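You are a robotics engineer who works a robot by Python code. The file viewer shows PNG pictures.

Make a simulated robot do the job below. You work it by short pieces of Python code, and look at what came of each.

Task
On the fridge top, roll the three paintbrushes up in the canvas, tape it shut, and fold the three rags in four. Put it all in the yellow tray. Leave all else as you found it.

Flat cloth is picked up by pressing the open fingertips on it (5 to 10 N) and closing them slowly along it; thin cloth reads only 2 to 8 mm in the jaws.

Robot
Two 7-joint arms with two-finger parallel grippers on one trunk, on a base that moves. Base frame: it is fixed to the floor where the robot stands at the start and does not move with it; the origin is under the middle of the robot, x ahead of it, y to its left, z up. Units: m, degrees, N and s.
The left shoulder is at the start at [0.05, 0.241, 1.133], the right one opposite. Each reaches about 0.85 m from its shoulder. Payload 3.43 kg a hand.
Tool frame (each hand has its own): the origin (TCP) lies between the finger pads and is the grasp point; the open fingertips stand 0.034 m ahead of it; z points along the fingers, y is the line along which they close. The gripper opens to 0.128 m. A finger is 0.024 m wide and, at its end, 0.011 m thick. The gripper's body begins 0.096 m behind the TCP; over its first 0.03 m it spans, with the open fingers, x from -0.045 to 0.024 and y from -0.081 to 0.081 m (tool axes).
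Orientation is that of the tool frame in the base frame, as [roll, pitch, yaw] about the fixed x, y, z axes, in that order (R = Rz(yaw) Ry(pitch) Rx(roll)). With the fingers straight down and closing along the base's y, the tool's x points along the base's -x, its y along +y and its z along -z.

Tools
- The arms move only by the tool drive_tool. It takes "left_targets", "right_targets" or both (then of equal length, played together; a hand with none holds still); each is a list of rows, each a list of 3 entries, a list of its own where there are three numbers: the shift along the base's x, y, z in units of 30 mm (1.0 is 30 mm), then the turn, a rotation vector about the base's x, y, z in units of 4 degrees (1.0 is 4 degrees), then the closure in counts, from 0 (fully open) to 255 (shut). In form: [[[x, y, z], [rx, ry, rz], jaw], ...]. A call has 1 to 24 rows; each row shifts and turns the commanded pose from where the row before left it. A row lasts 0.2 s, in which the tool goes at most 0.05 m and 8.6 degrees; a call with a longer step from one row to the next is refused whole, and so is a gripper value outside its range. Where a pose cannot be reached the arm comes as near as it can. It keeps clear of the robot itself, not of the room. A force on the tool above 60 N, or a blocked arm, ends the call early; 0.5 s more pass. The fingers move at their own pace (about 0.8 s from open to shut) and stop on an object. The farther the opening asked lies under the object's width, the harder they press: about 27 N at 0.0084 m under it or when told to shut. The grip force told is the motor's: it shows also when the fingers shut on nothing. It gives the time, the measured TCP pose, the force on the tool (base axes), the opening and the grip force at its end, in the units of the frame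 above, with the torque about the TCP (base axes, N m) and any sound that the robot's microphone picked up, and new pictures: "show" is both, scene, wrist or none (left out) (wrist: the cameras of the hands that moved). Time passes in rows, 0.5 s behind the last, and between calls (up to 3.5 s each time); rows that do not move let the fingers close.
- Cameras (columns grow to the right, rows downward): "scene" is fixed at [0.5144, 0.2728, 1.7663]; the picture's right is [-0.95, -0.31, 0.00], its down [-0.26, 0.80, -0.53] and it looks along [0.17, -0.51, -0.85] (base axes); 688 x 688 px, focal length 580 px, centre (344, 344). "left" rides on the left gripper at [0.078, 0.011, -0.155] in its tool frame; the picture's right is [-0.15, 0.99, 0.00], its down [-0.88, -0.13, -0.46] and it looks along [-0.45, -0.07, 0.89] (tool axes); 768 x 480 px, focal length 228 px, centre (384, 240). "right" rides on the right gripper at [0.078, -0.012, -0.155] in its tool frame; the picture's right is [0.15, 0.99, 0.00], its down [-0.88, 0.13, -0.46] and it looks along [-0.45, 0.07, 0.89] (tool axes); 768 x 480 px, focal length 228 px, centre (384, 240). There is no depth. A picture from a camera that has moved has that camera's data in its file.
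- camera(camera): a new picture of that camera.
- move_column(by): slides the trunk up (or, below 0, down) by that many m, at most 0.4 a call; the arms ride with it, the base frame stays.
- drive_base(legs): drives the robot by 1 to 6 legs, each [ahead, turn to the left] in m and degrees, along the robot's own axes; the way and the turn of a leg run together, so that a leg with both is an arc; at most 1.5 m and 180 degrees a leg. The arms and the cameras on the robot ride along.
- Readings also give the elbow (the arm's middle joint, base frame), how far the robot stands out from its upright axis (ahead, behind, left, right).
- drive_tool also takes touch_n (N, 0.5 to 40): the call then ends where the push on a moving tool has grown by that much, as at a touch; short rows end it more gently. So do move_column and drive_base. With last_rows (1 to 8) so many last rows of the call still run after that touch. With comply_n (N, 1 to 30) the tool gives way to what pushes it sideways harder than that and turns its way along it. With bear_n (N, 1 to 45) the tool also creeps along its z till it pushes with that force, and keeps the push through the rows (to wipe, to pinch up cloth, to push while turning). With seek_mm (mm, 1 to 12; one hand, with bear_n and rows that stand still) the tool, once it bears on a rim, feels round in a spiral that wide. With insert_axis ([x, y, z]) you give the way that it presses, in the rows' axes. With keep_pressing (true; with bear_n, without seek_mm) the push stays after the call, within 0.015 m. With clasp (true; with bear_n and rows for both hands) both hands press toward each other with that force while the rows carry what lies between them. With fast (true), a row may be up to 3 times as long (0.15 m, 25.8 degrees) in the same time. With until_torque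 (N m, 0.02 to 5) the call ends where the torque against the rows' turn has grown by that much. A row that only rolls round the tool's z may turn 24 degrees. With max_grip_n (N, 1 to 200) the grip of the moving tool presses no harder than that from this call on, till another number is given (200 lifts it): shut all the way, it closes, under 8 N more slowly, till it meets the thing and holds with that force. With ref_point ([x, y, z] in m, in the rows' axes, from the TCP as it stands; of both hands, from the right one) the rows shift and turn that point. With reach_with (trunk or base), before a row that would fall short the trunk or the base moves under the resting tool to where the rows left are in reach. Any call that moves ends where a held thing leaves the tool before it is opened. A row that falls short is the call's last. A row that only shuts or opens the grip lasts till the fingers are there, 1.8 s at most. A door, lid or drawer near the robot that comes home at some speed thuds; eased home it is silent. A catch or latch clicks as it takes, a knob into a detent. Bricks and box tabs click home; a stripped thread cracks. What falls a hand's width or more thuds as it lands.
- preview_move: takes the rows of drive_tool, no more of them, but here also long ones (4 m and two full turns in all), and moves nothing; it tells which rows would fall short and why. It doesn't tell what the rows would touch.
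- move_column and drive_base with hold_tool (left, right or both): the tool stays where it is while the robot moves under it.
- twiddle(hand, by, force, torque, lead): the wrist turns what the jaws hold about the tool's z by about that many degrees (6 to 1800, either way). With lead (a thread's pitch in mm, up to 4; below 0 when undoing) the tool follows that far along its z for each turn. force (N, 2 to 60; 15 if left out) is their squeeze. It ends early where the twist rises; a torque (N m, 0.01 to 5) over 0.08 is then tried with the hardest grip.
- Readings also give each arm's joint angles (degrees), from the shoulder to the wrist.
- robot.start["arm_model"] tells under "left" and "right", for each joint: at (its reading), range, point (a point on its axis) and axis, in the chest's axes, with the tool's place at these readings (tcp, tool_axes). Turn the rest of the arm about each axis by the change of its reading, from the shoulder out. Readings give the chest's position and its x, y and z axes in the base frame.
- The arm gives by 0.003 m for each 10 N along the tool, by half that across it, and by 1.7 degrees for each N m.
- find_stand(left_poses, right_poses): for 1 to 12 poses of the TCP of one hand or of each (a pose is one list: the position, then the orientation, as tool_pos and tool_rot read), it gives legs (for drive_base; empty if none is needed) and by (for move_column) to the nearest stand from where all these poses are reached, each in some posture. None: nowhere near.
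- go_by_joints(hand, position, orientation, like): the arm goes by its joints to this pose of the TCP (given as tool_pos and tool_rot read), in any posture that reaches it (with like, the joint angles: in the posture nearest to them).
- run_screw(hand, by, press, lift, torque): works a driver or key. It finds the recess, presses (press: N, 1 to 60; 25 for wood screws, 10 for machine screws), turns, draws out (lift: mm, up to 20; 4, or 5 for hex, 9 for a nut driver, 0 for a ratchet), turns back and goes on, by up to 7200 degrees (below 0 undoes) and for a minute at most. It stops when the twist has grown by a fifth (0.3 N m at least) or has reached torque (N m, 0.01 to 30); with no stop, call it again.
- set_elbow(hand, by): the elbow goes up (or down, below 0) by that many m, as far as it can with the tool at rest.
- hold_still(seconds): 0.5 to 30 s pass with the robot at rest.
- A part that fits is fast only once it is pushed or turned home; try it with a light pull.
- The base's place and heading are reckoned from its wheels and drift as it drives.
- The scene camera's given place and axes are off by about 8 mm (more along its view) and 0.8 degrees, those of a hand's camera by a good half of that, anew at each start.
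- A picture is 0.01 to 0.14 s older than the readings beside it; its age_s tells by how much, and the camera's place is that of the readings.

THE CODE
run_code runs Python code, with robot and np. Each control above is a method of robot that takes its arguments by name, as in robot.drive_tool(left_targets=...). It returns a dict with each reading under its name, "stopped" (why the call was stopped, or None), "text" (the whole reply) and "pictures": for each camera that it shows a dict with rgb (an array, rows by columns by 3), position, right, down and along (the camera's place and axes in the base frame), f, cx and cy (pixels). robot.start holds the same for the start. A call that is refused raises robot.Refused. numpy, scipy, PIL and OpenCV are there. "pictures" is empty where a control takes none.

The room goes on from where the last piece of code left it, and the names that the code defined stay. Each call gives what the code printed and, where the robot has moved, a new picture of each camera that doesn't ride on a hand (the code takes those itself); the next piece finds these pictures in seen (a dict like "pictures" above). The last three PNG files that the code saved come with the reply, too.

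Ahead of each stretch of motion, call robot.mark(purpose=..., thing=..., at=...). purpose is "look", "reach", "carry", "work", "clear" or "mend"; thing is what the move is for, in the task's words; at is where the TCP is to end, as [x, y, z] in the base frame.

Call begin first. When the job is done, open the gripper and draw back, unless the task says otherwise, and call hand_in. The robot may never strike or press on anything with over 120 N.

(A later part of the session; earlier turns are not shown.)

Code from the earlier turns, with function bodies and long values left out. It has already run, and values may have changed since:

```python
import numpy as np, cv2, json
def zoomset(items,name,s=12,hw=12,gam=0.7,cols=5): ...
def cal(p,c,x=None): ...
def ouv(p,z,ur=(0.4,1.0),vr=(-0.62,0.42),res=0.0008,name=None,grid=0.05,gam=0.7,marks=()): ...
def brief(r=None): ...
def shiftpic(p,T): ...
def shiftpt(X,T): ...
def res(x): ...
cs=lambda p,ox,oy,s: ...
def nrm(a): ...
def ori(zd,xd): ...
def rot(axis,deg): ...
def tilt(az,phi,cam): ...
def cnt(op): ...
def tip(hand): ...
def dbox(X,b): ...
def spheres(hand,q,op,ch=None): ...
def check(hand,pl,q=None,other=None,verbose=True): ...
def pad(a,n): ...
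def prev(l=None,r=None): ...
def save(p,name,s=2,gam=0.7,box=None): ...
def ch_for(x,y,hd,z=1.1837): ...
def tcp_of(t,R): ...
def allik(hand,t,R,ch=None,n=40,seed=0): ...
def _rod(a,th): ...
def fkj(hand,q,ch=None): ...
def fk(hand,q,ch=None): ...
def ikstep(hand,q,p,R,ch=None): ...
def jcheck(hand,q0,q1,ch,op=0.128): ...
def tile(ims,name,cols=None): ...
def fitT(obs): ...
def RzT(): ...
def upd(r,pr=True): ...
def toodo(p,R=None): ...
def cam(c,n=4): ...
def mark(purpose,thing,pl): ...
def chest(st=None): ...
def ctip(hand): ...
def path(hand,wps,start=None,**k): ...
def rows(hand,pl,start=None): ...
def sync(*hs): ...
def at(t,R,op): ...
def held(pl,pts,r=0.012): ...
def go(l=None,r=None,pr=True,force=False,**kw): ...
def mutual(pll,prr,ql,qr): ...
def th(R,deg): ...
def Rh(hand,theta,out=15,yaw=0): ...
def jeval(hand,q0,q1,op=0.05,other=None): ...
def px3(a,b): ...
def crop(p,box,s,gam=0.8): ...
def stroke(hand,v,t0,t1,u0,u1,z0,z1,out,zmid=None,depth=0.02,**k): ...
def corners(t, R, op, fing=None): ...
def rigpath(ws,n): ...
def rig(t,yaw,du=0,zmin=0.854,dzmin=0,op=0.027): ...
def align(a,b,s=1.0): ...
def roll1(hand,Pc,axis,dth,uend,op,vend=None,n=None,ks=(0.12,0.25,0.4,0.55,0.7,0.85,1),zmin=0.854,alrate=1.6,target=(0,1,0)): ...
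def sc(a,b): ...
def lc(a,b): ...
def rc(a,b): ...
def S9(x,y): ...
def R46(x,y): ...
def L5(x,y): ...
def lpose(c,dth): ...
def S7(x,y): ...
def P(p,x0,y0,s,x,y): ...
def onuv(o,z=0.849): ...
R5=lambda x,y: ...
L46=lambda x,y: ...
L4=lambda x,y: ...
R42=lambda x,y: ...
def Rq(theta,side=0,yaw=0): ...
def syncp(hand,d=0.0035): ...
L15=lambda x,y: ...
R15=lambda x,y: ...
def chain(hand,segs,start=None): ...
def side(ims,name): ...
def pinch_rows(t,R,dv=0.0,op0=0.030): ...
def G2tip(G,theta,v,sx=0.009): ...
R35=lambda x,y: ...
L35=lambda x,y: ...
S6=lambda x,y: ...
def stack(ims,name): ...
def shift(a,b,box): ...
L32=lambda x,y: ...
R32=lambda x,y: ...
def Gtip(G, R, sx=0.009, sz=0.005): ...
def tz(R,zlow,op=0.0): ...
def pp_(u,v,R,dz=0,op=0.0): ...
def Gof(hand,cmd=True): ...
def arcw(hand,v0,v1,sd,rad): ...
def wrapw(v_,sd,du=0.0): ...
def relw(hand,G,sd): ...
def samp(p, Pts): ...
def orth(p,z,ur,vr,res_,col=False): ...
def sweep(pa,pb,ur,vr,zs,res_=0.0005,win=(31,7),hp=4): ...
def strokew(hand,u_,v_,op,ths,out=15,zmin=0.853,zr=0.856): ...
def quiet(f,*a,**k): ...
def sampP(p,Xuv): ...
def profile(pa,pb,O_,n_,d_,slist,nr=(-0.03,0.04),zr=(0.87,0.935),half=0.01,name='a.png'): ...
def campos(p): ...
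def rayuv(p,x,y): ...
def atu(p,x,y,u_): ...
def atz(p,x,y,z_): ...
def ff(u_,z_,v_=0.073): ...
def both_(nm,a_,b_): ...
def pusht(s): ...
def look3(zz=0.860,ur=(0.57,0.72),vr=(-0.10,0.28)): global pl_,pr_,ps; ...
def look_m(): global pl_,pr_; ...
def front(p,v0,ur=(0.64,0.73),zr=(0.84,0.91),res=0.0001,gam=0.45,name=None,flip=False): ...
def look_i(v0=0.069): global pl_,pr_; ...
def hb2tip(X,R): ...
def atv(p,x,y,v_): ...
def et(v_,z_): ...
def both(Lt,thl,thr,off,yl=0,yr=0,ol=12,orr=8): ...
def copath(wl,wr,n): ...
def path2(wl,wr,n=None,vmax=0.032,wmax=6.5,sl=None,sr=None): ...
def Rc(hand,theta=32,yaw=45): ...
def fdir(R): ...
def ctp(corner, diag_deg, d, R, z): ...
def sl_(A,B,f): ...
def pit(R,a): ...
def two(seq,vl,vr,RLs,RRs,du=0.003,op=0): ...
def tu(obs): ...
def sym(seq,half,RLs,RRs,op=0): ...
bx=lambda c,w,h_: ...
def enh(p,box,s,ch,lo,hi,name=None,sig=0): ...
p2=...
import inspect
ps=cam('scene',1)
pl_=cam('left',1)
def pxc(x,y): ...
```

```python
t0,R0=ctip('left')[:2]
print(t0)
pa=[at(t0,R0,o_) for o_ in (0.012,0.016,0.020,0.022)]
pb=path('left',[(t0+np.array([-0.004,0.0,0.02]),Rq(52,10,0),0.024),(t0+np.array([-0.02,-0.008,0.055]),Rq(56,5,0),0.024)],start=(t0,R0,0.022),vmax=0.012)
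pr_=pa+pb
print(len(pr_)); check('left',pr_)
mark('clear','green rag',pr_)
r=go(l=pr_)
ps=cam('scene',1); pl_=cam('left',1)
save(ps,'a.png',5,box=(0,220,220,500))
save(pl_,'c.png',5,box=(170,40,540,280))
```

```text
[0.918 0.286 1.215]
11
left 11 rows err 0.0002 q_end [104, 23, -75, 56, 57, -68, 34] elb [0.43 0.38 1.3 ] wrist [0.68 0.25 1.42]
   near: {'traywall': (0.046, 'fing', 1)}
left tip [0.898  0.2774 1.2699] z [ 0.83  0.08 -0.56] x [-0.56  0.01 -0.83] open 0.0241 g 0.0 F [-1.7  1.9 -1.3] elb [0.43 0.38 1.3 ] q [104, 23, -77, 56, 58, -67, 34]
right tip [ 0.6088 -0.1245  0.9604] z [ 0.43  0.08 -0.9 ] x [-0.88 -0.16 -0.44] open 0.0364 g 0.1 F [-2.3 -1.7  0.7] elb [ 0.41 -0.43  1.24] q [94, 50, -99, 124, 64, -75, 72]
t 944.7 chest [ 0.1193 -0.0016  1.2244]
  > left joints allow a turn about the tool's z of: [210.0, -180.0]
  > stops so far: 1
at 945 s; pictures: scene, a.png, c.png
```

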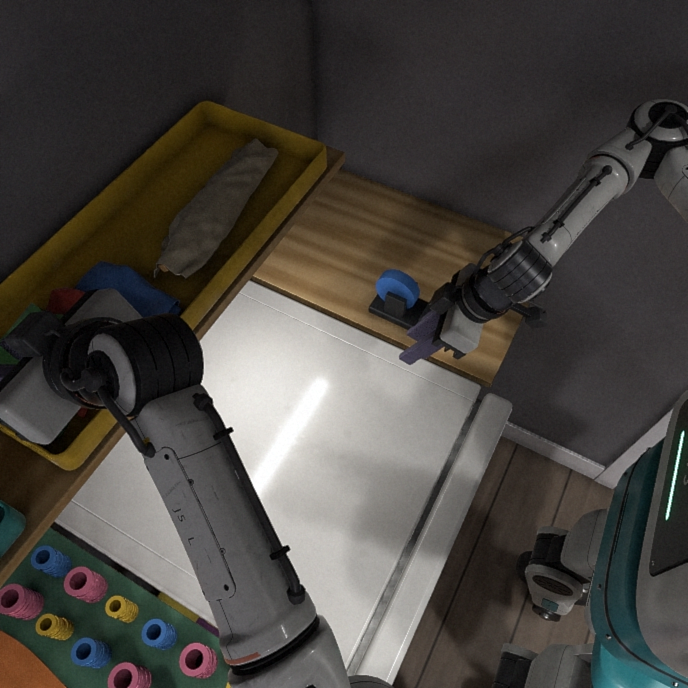

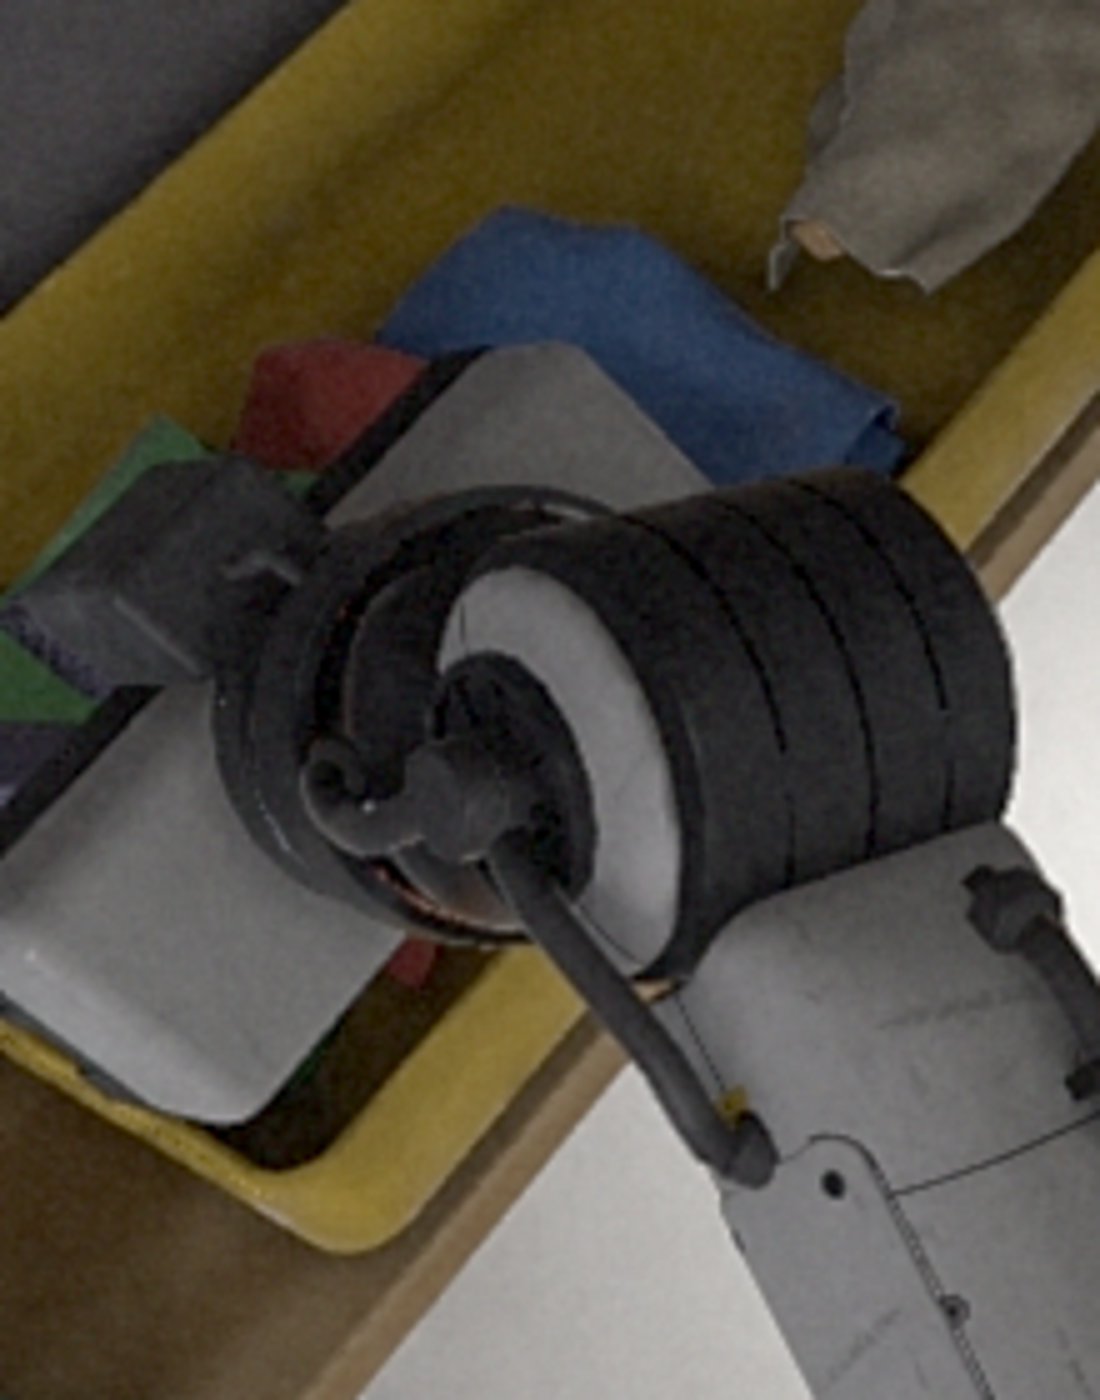

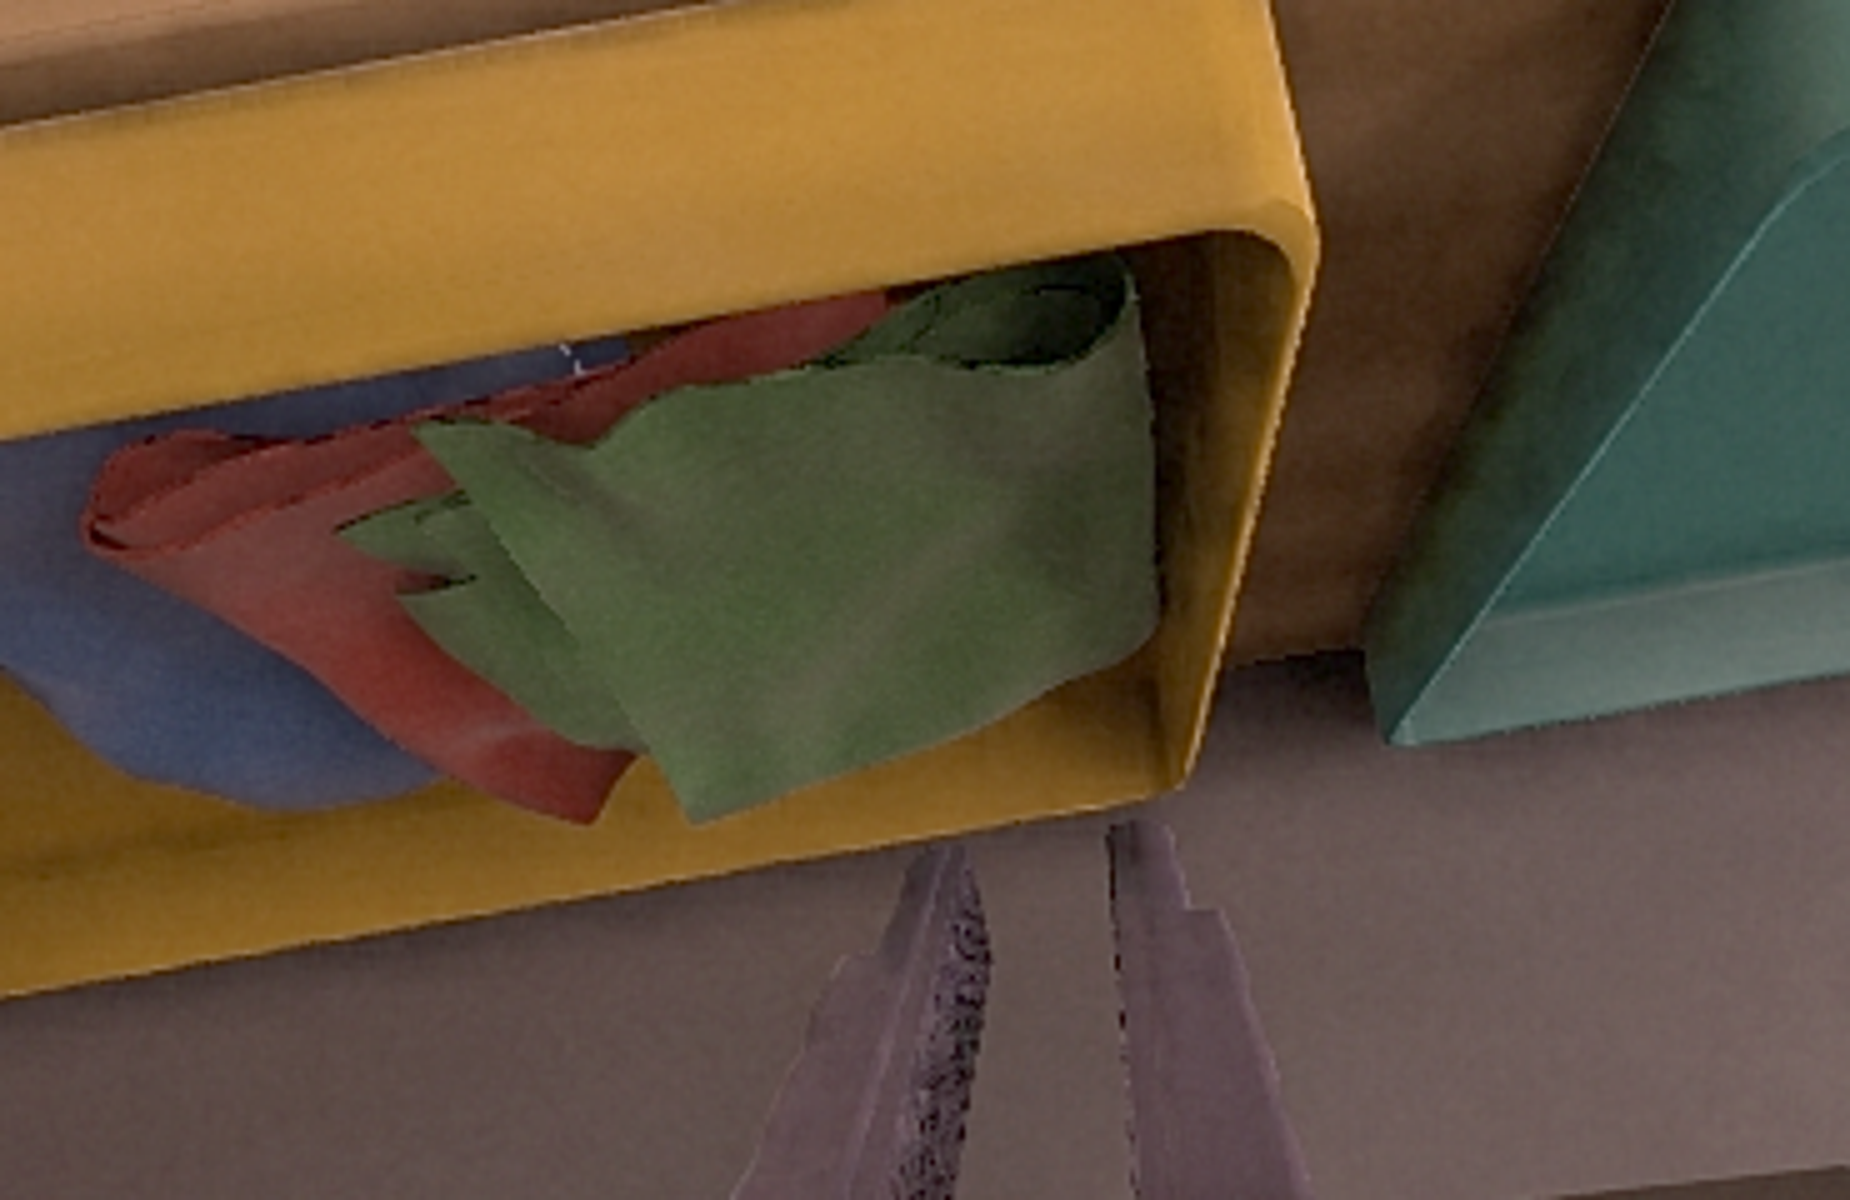

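```python
pG=pl_
save(pl_,'c.png',2.4)
save(pl_,'d.png',10,box=(0,120,170,260))
pr0=cam('right',1); save(pr0,'e.png',2)
```

```text
at 945 s; pictures: c.png, d.png, e.png
```

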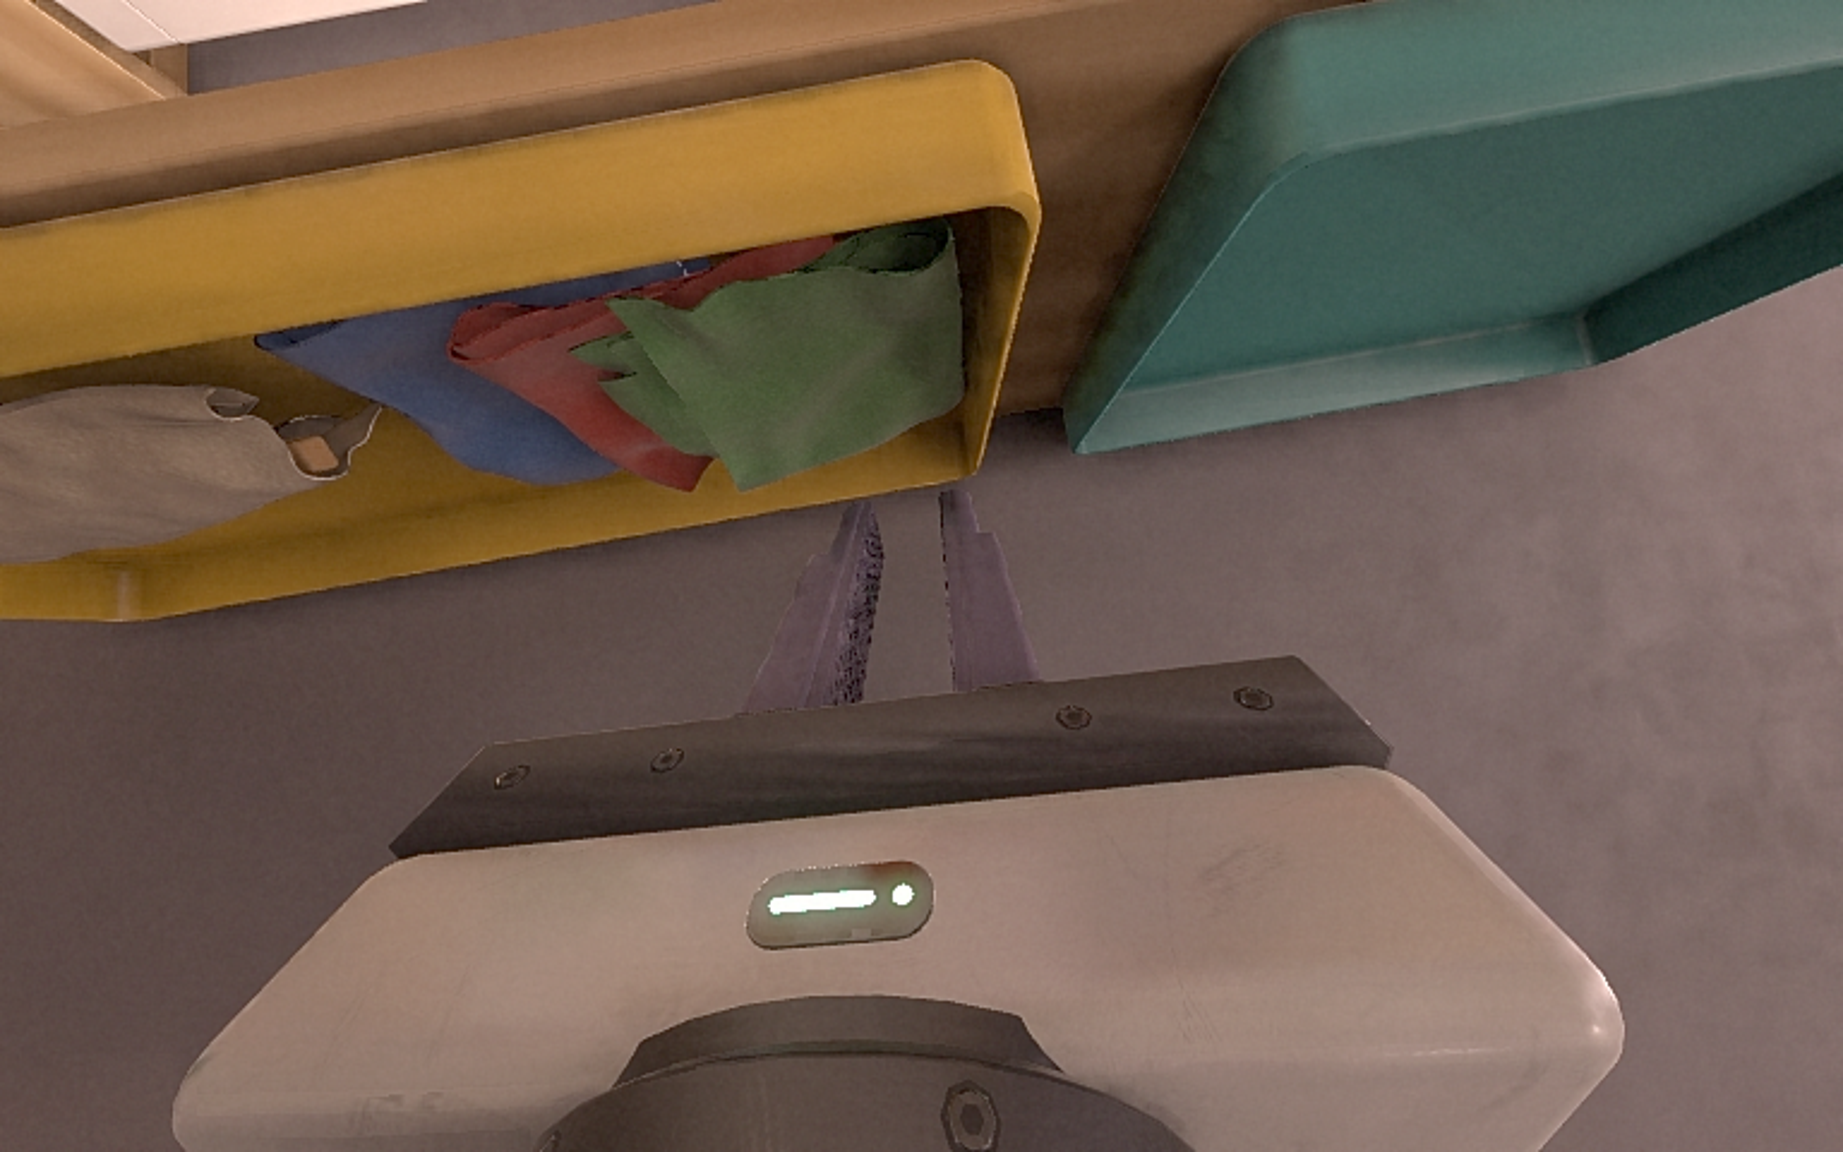

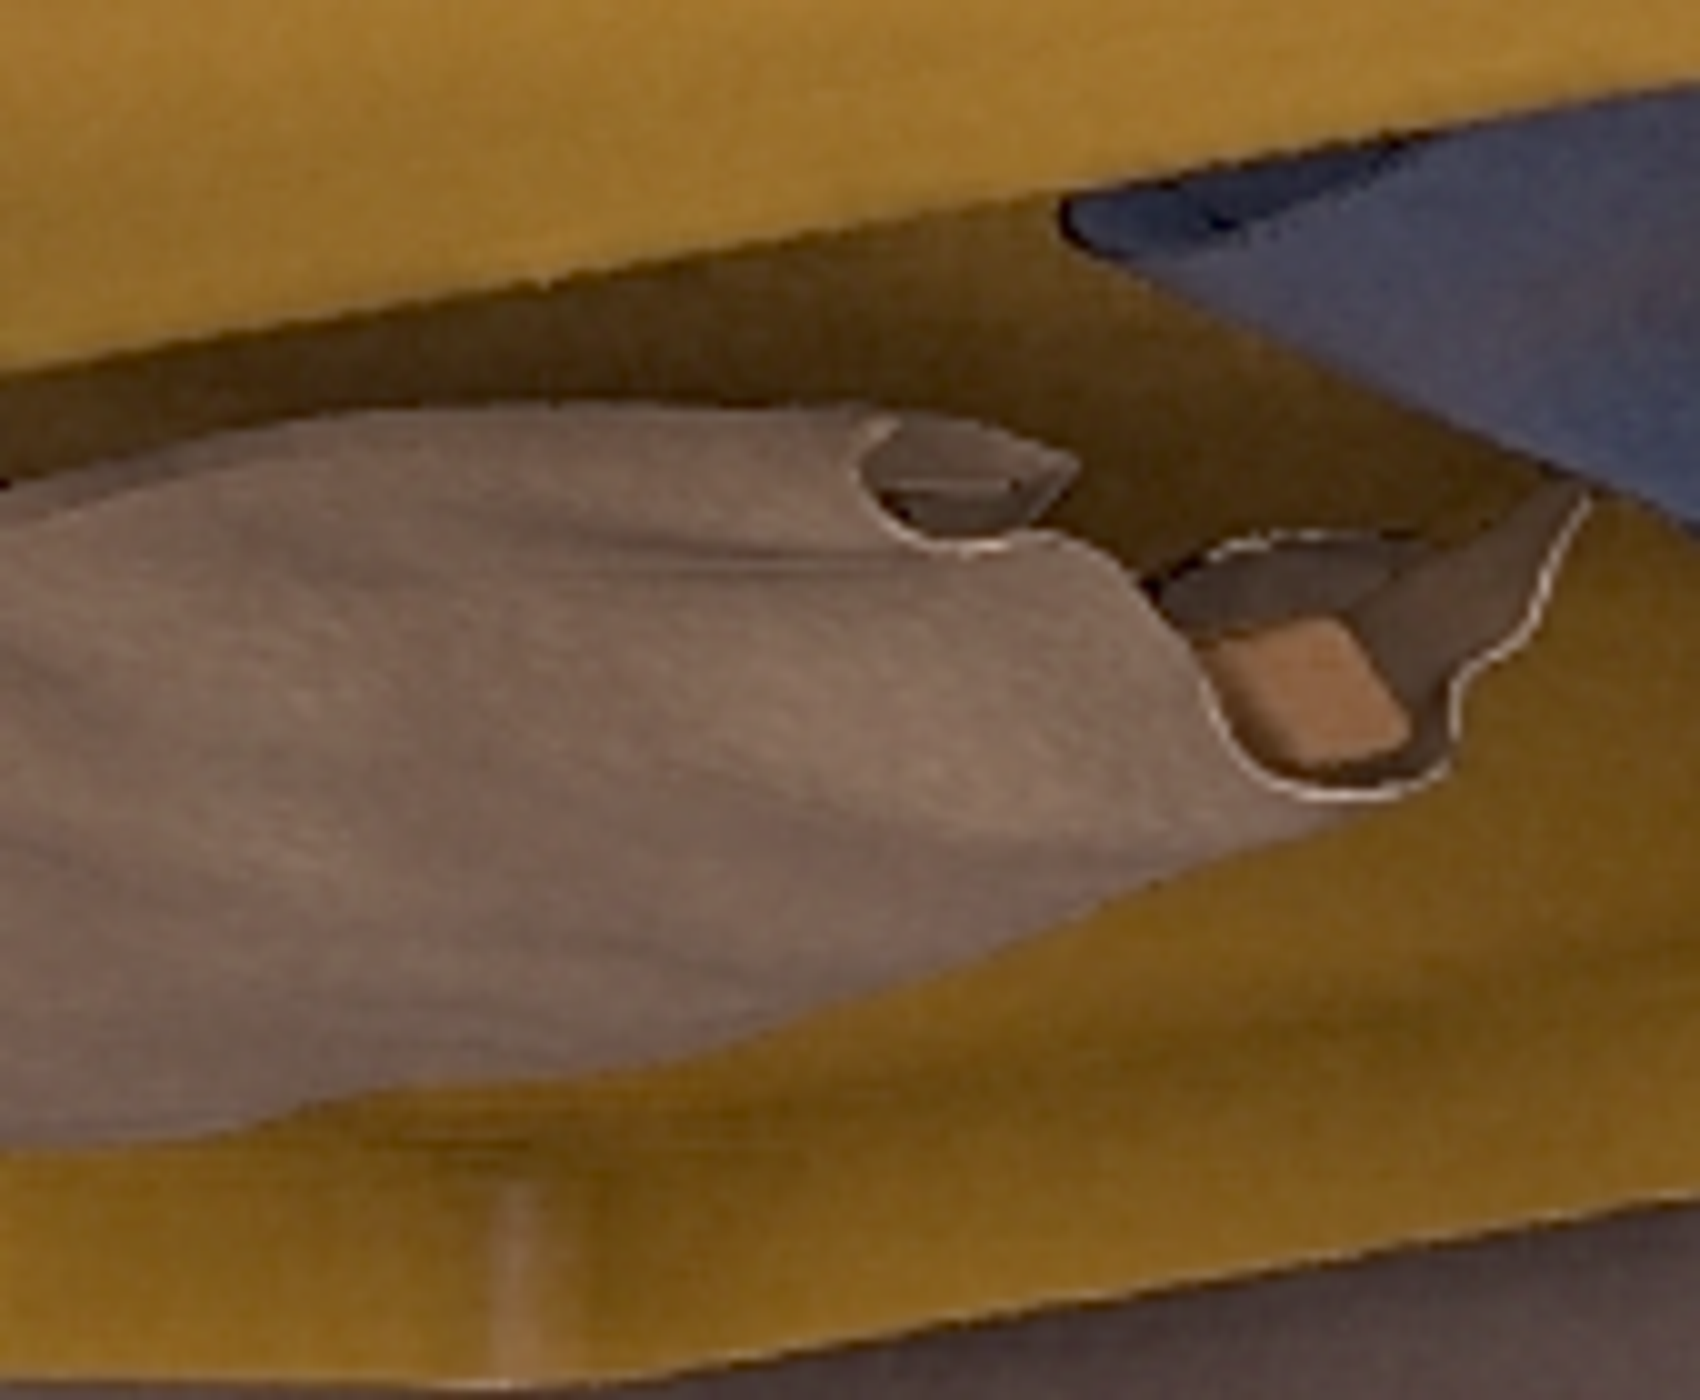

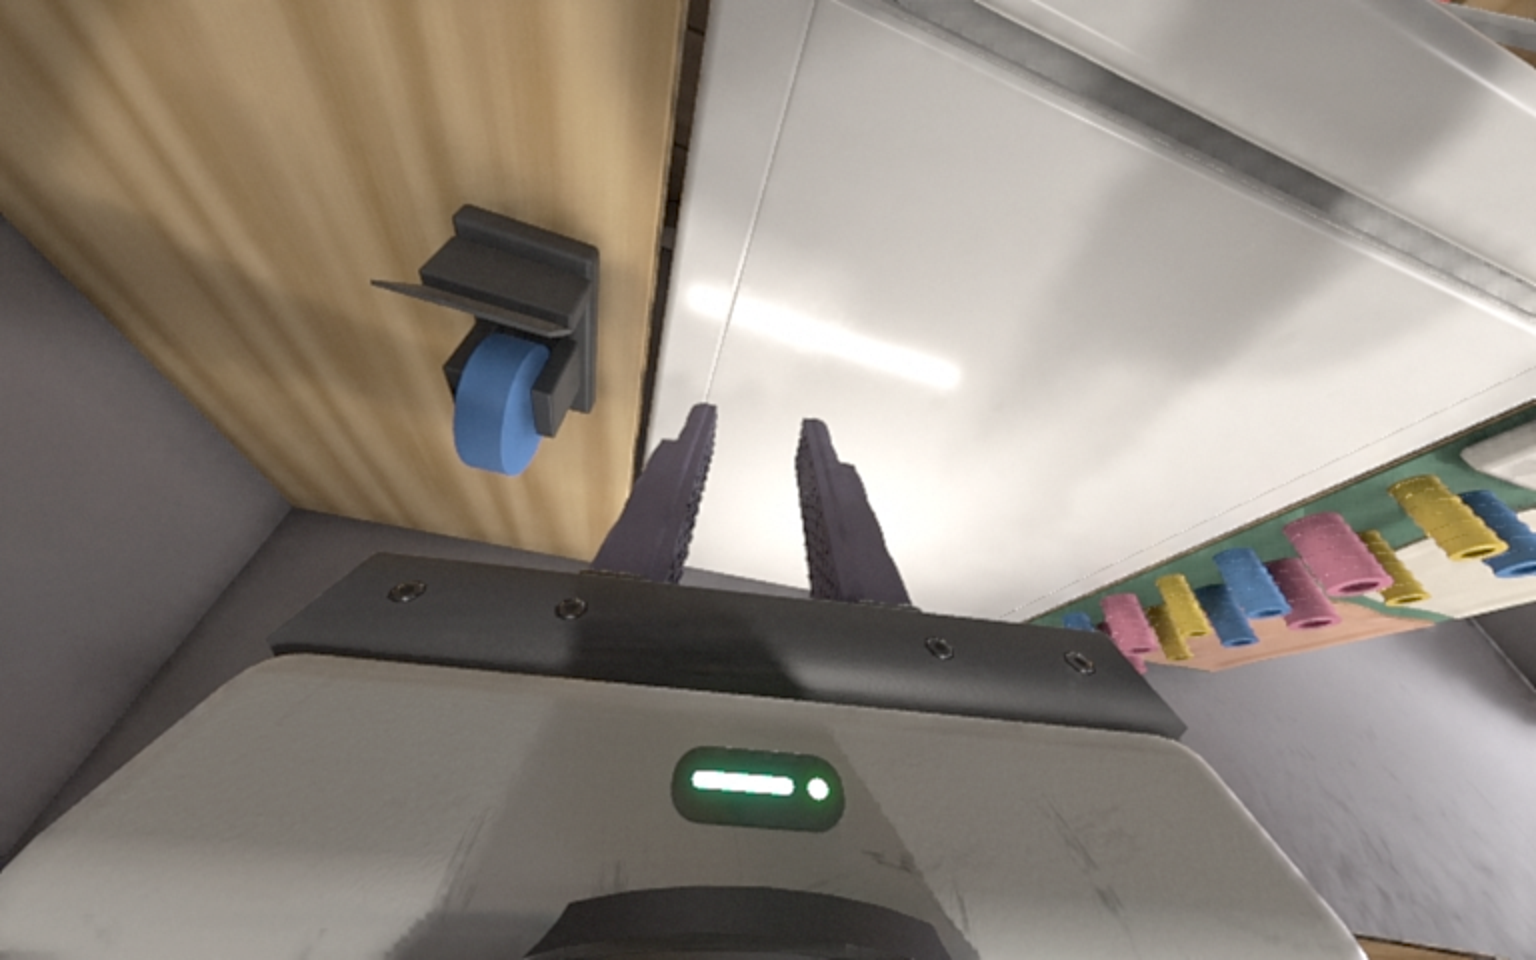

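```python
tl,Rl=ctip('left')[:2]; tr,Rr=ctip('right')[:2]
pl=path('left',[(np.array([0.82,0.272,1.285]),Rq(56,2,0),0.05),(np.array([0.745,0.265,1.25]),Rq(52,0,0),0.09),(np.array([0.68,0.25,1.15]),Rq(42,0,0),0.128)],n=12)
prr=path('right',[(np.array([0.60,-0.12,1.0]),Rq(28,0,10),0.06),(np.array([0.585,-0.115,1.04]),Rq(31,0,10),0.128)],n=12)
check('left',pl); check('right',prr)
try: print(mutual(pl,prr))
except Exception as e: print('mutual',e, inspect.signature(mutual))
```

```text
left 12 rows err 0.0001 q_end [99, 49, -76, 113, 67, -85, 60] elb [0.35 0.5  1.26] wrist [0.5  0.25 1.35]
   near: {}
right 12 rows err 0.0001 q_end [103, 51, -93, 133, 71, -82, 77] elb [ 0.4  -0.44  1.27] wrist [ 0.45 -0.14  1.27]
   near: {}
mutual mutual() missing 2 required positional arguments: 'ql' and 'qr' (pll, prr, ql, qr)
at 945 s; pictures: none, as the robot has not moved
```

```python
mark('clear','yellow tray',pl)
r=go(l=pl,r=prr)
ps=cam('scene',1)
save(ps,'a.png',2)
save(ps,'b.png',5,box=(0,90,350,480))
p0=robot.start['pictures']['scene']; save(p0,'s.png',2)
```

```text
left tip [0.6806 0.2496 1.1494] z [ 0.67 -0.   -0.74] x [-0.74  0.   -0.67] open 0.1279 g 0.0 F [-1.   1.5  0.4] elb [0.35 0.5  1.26] q [98, 49, -75, 113, 67, -86, 59]
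right tip [ 0.5836 -0.1142  1.0404] z [ 0.5   0.09 -0.86] x [-0.85 -0.15 -0.51] open 0.1276 g 0.0 F [-1.7 -2.2  1.5] elb [ 0.4  -0.44  1.26] q [102, 52, -92, 133, 71, -82, 76]
t 947.6 chest [ 0.1193 -0.0014  1.2237]
  > left joints allow a turn about the tool's z of: [230.0, -130.0]
  > right joints allow a turn about the tool's z of: [100.0, -250.0]
  > stops so far: 1
at 948 s; pictures: scene, a.png, b.png, s.png
```

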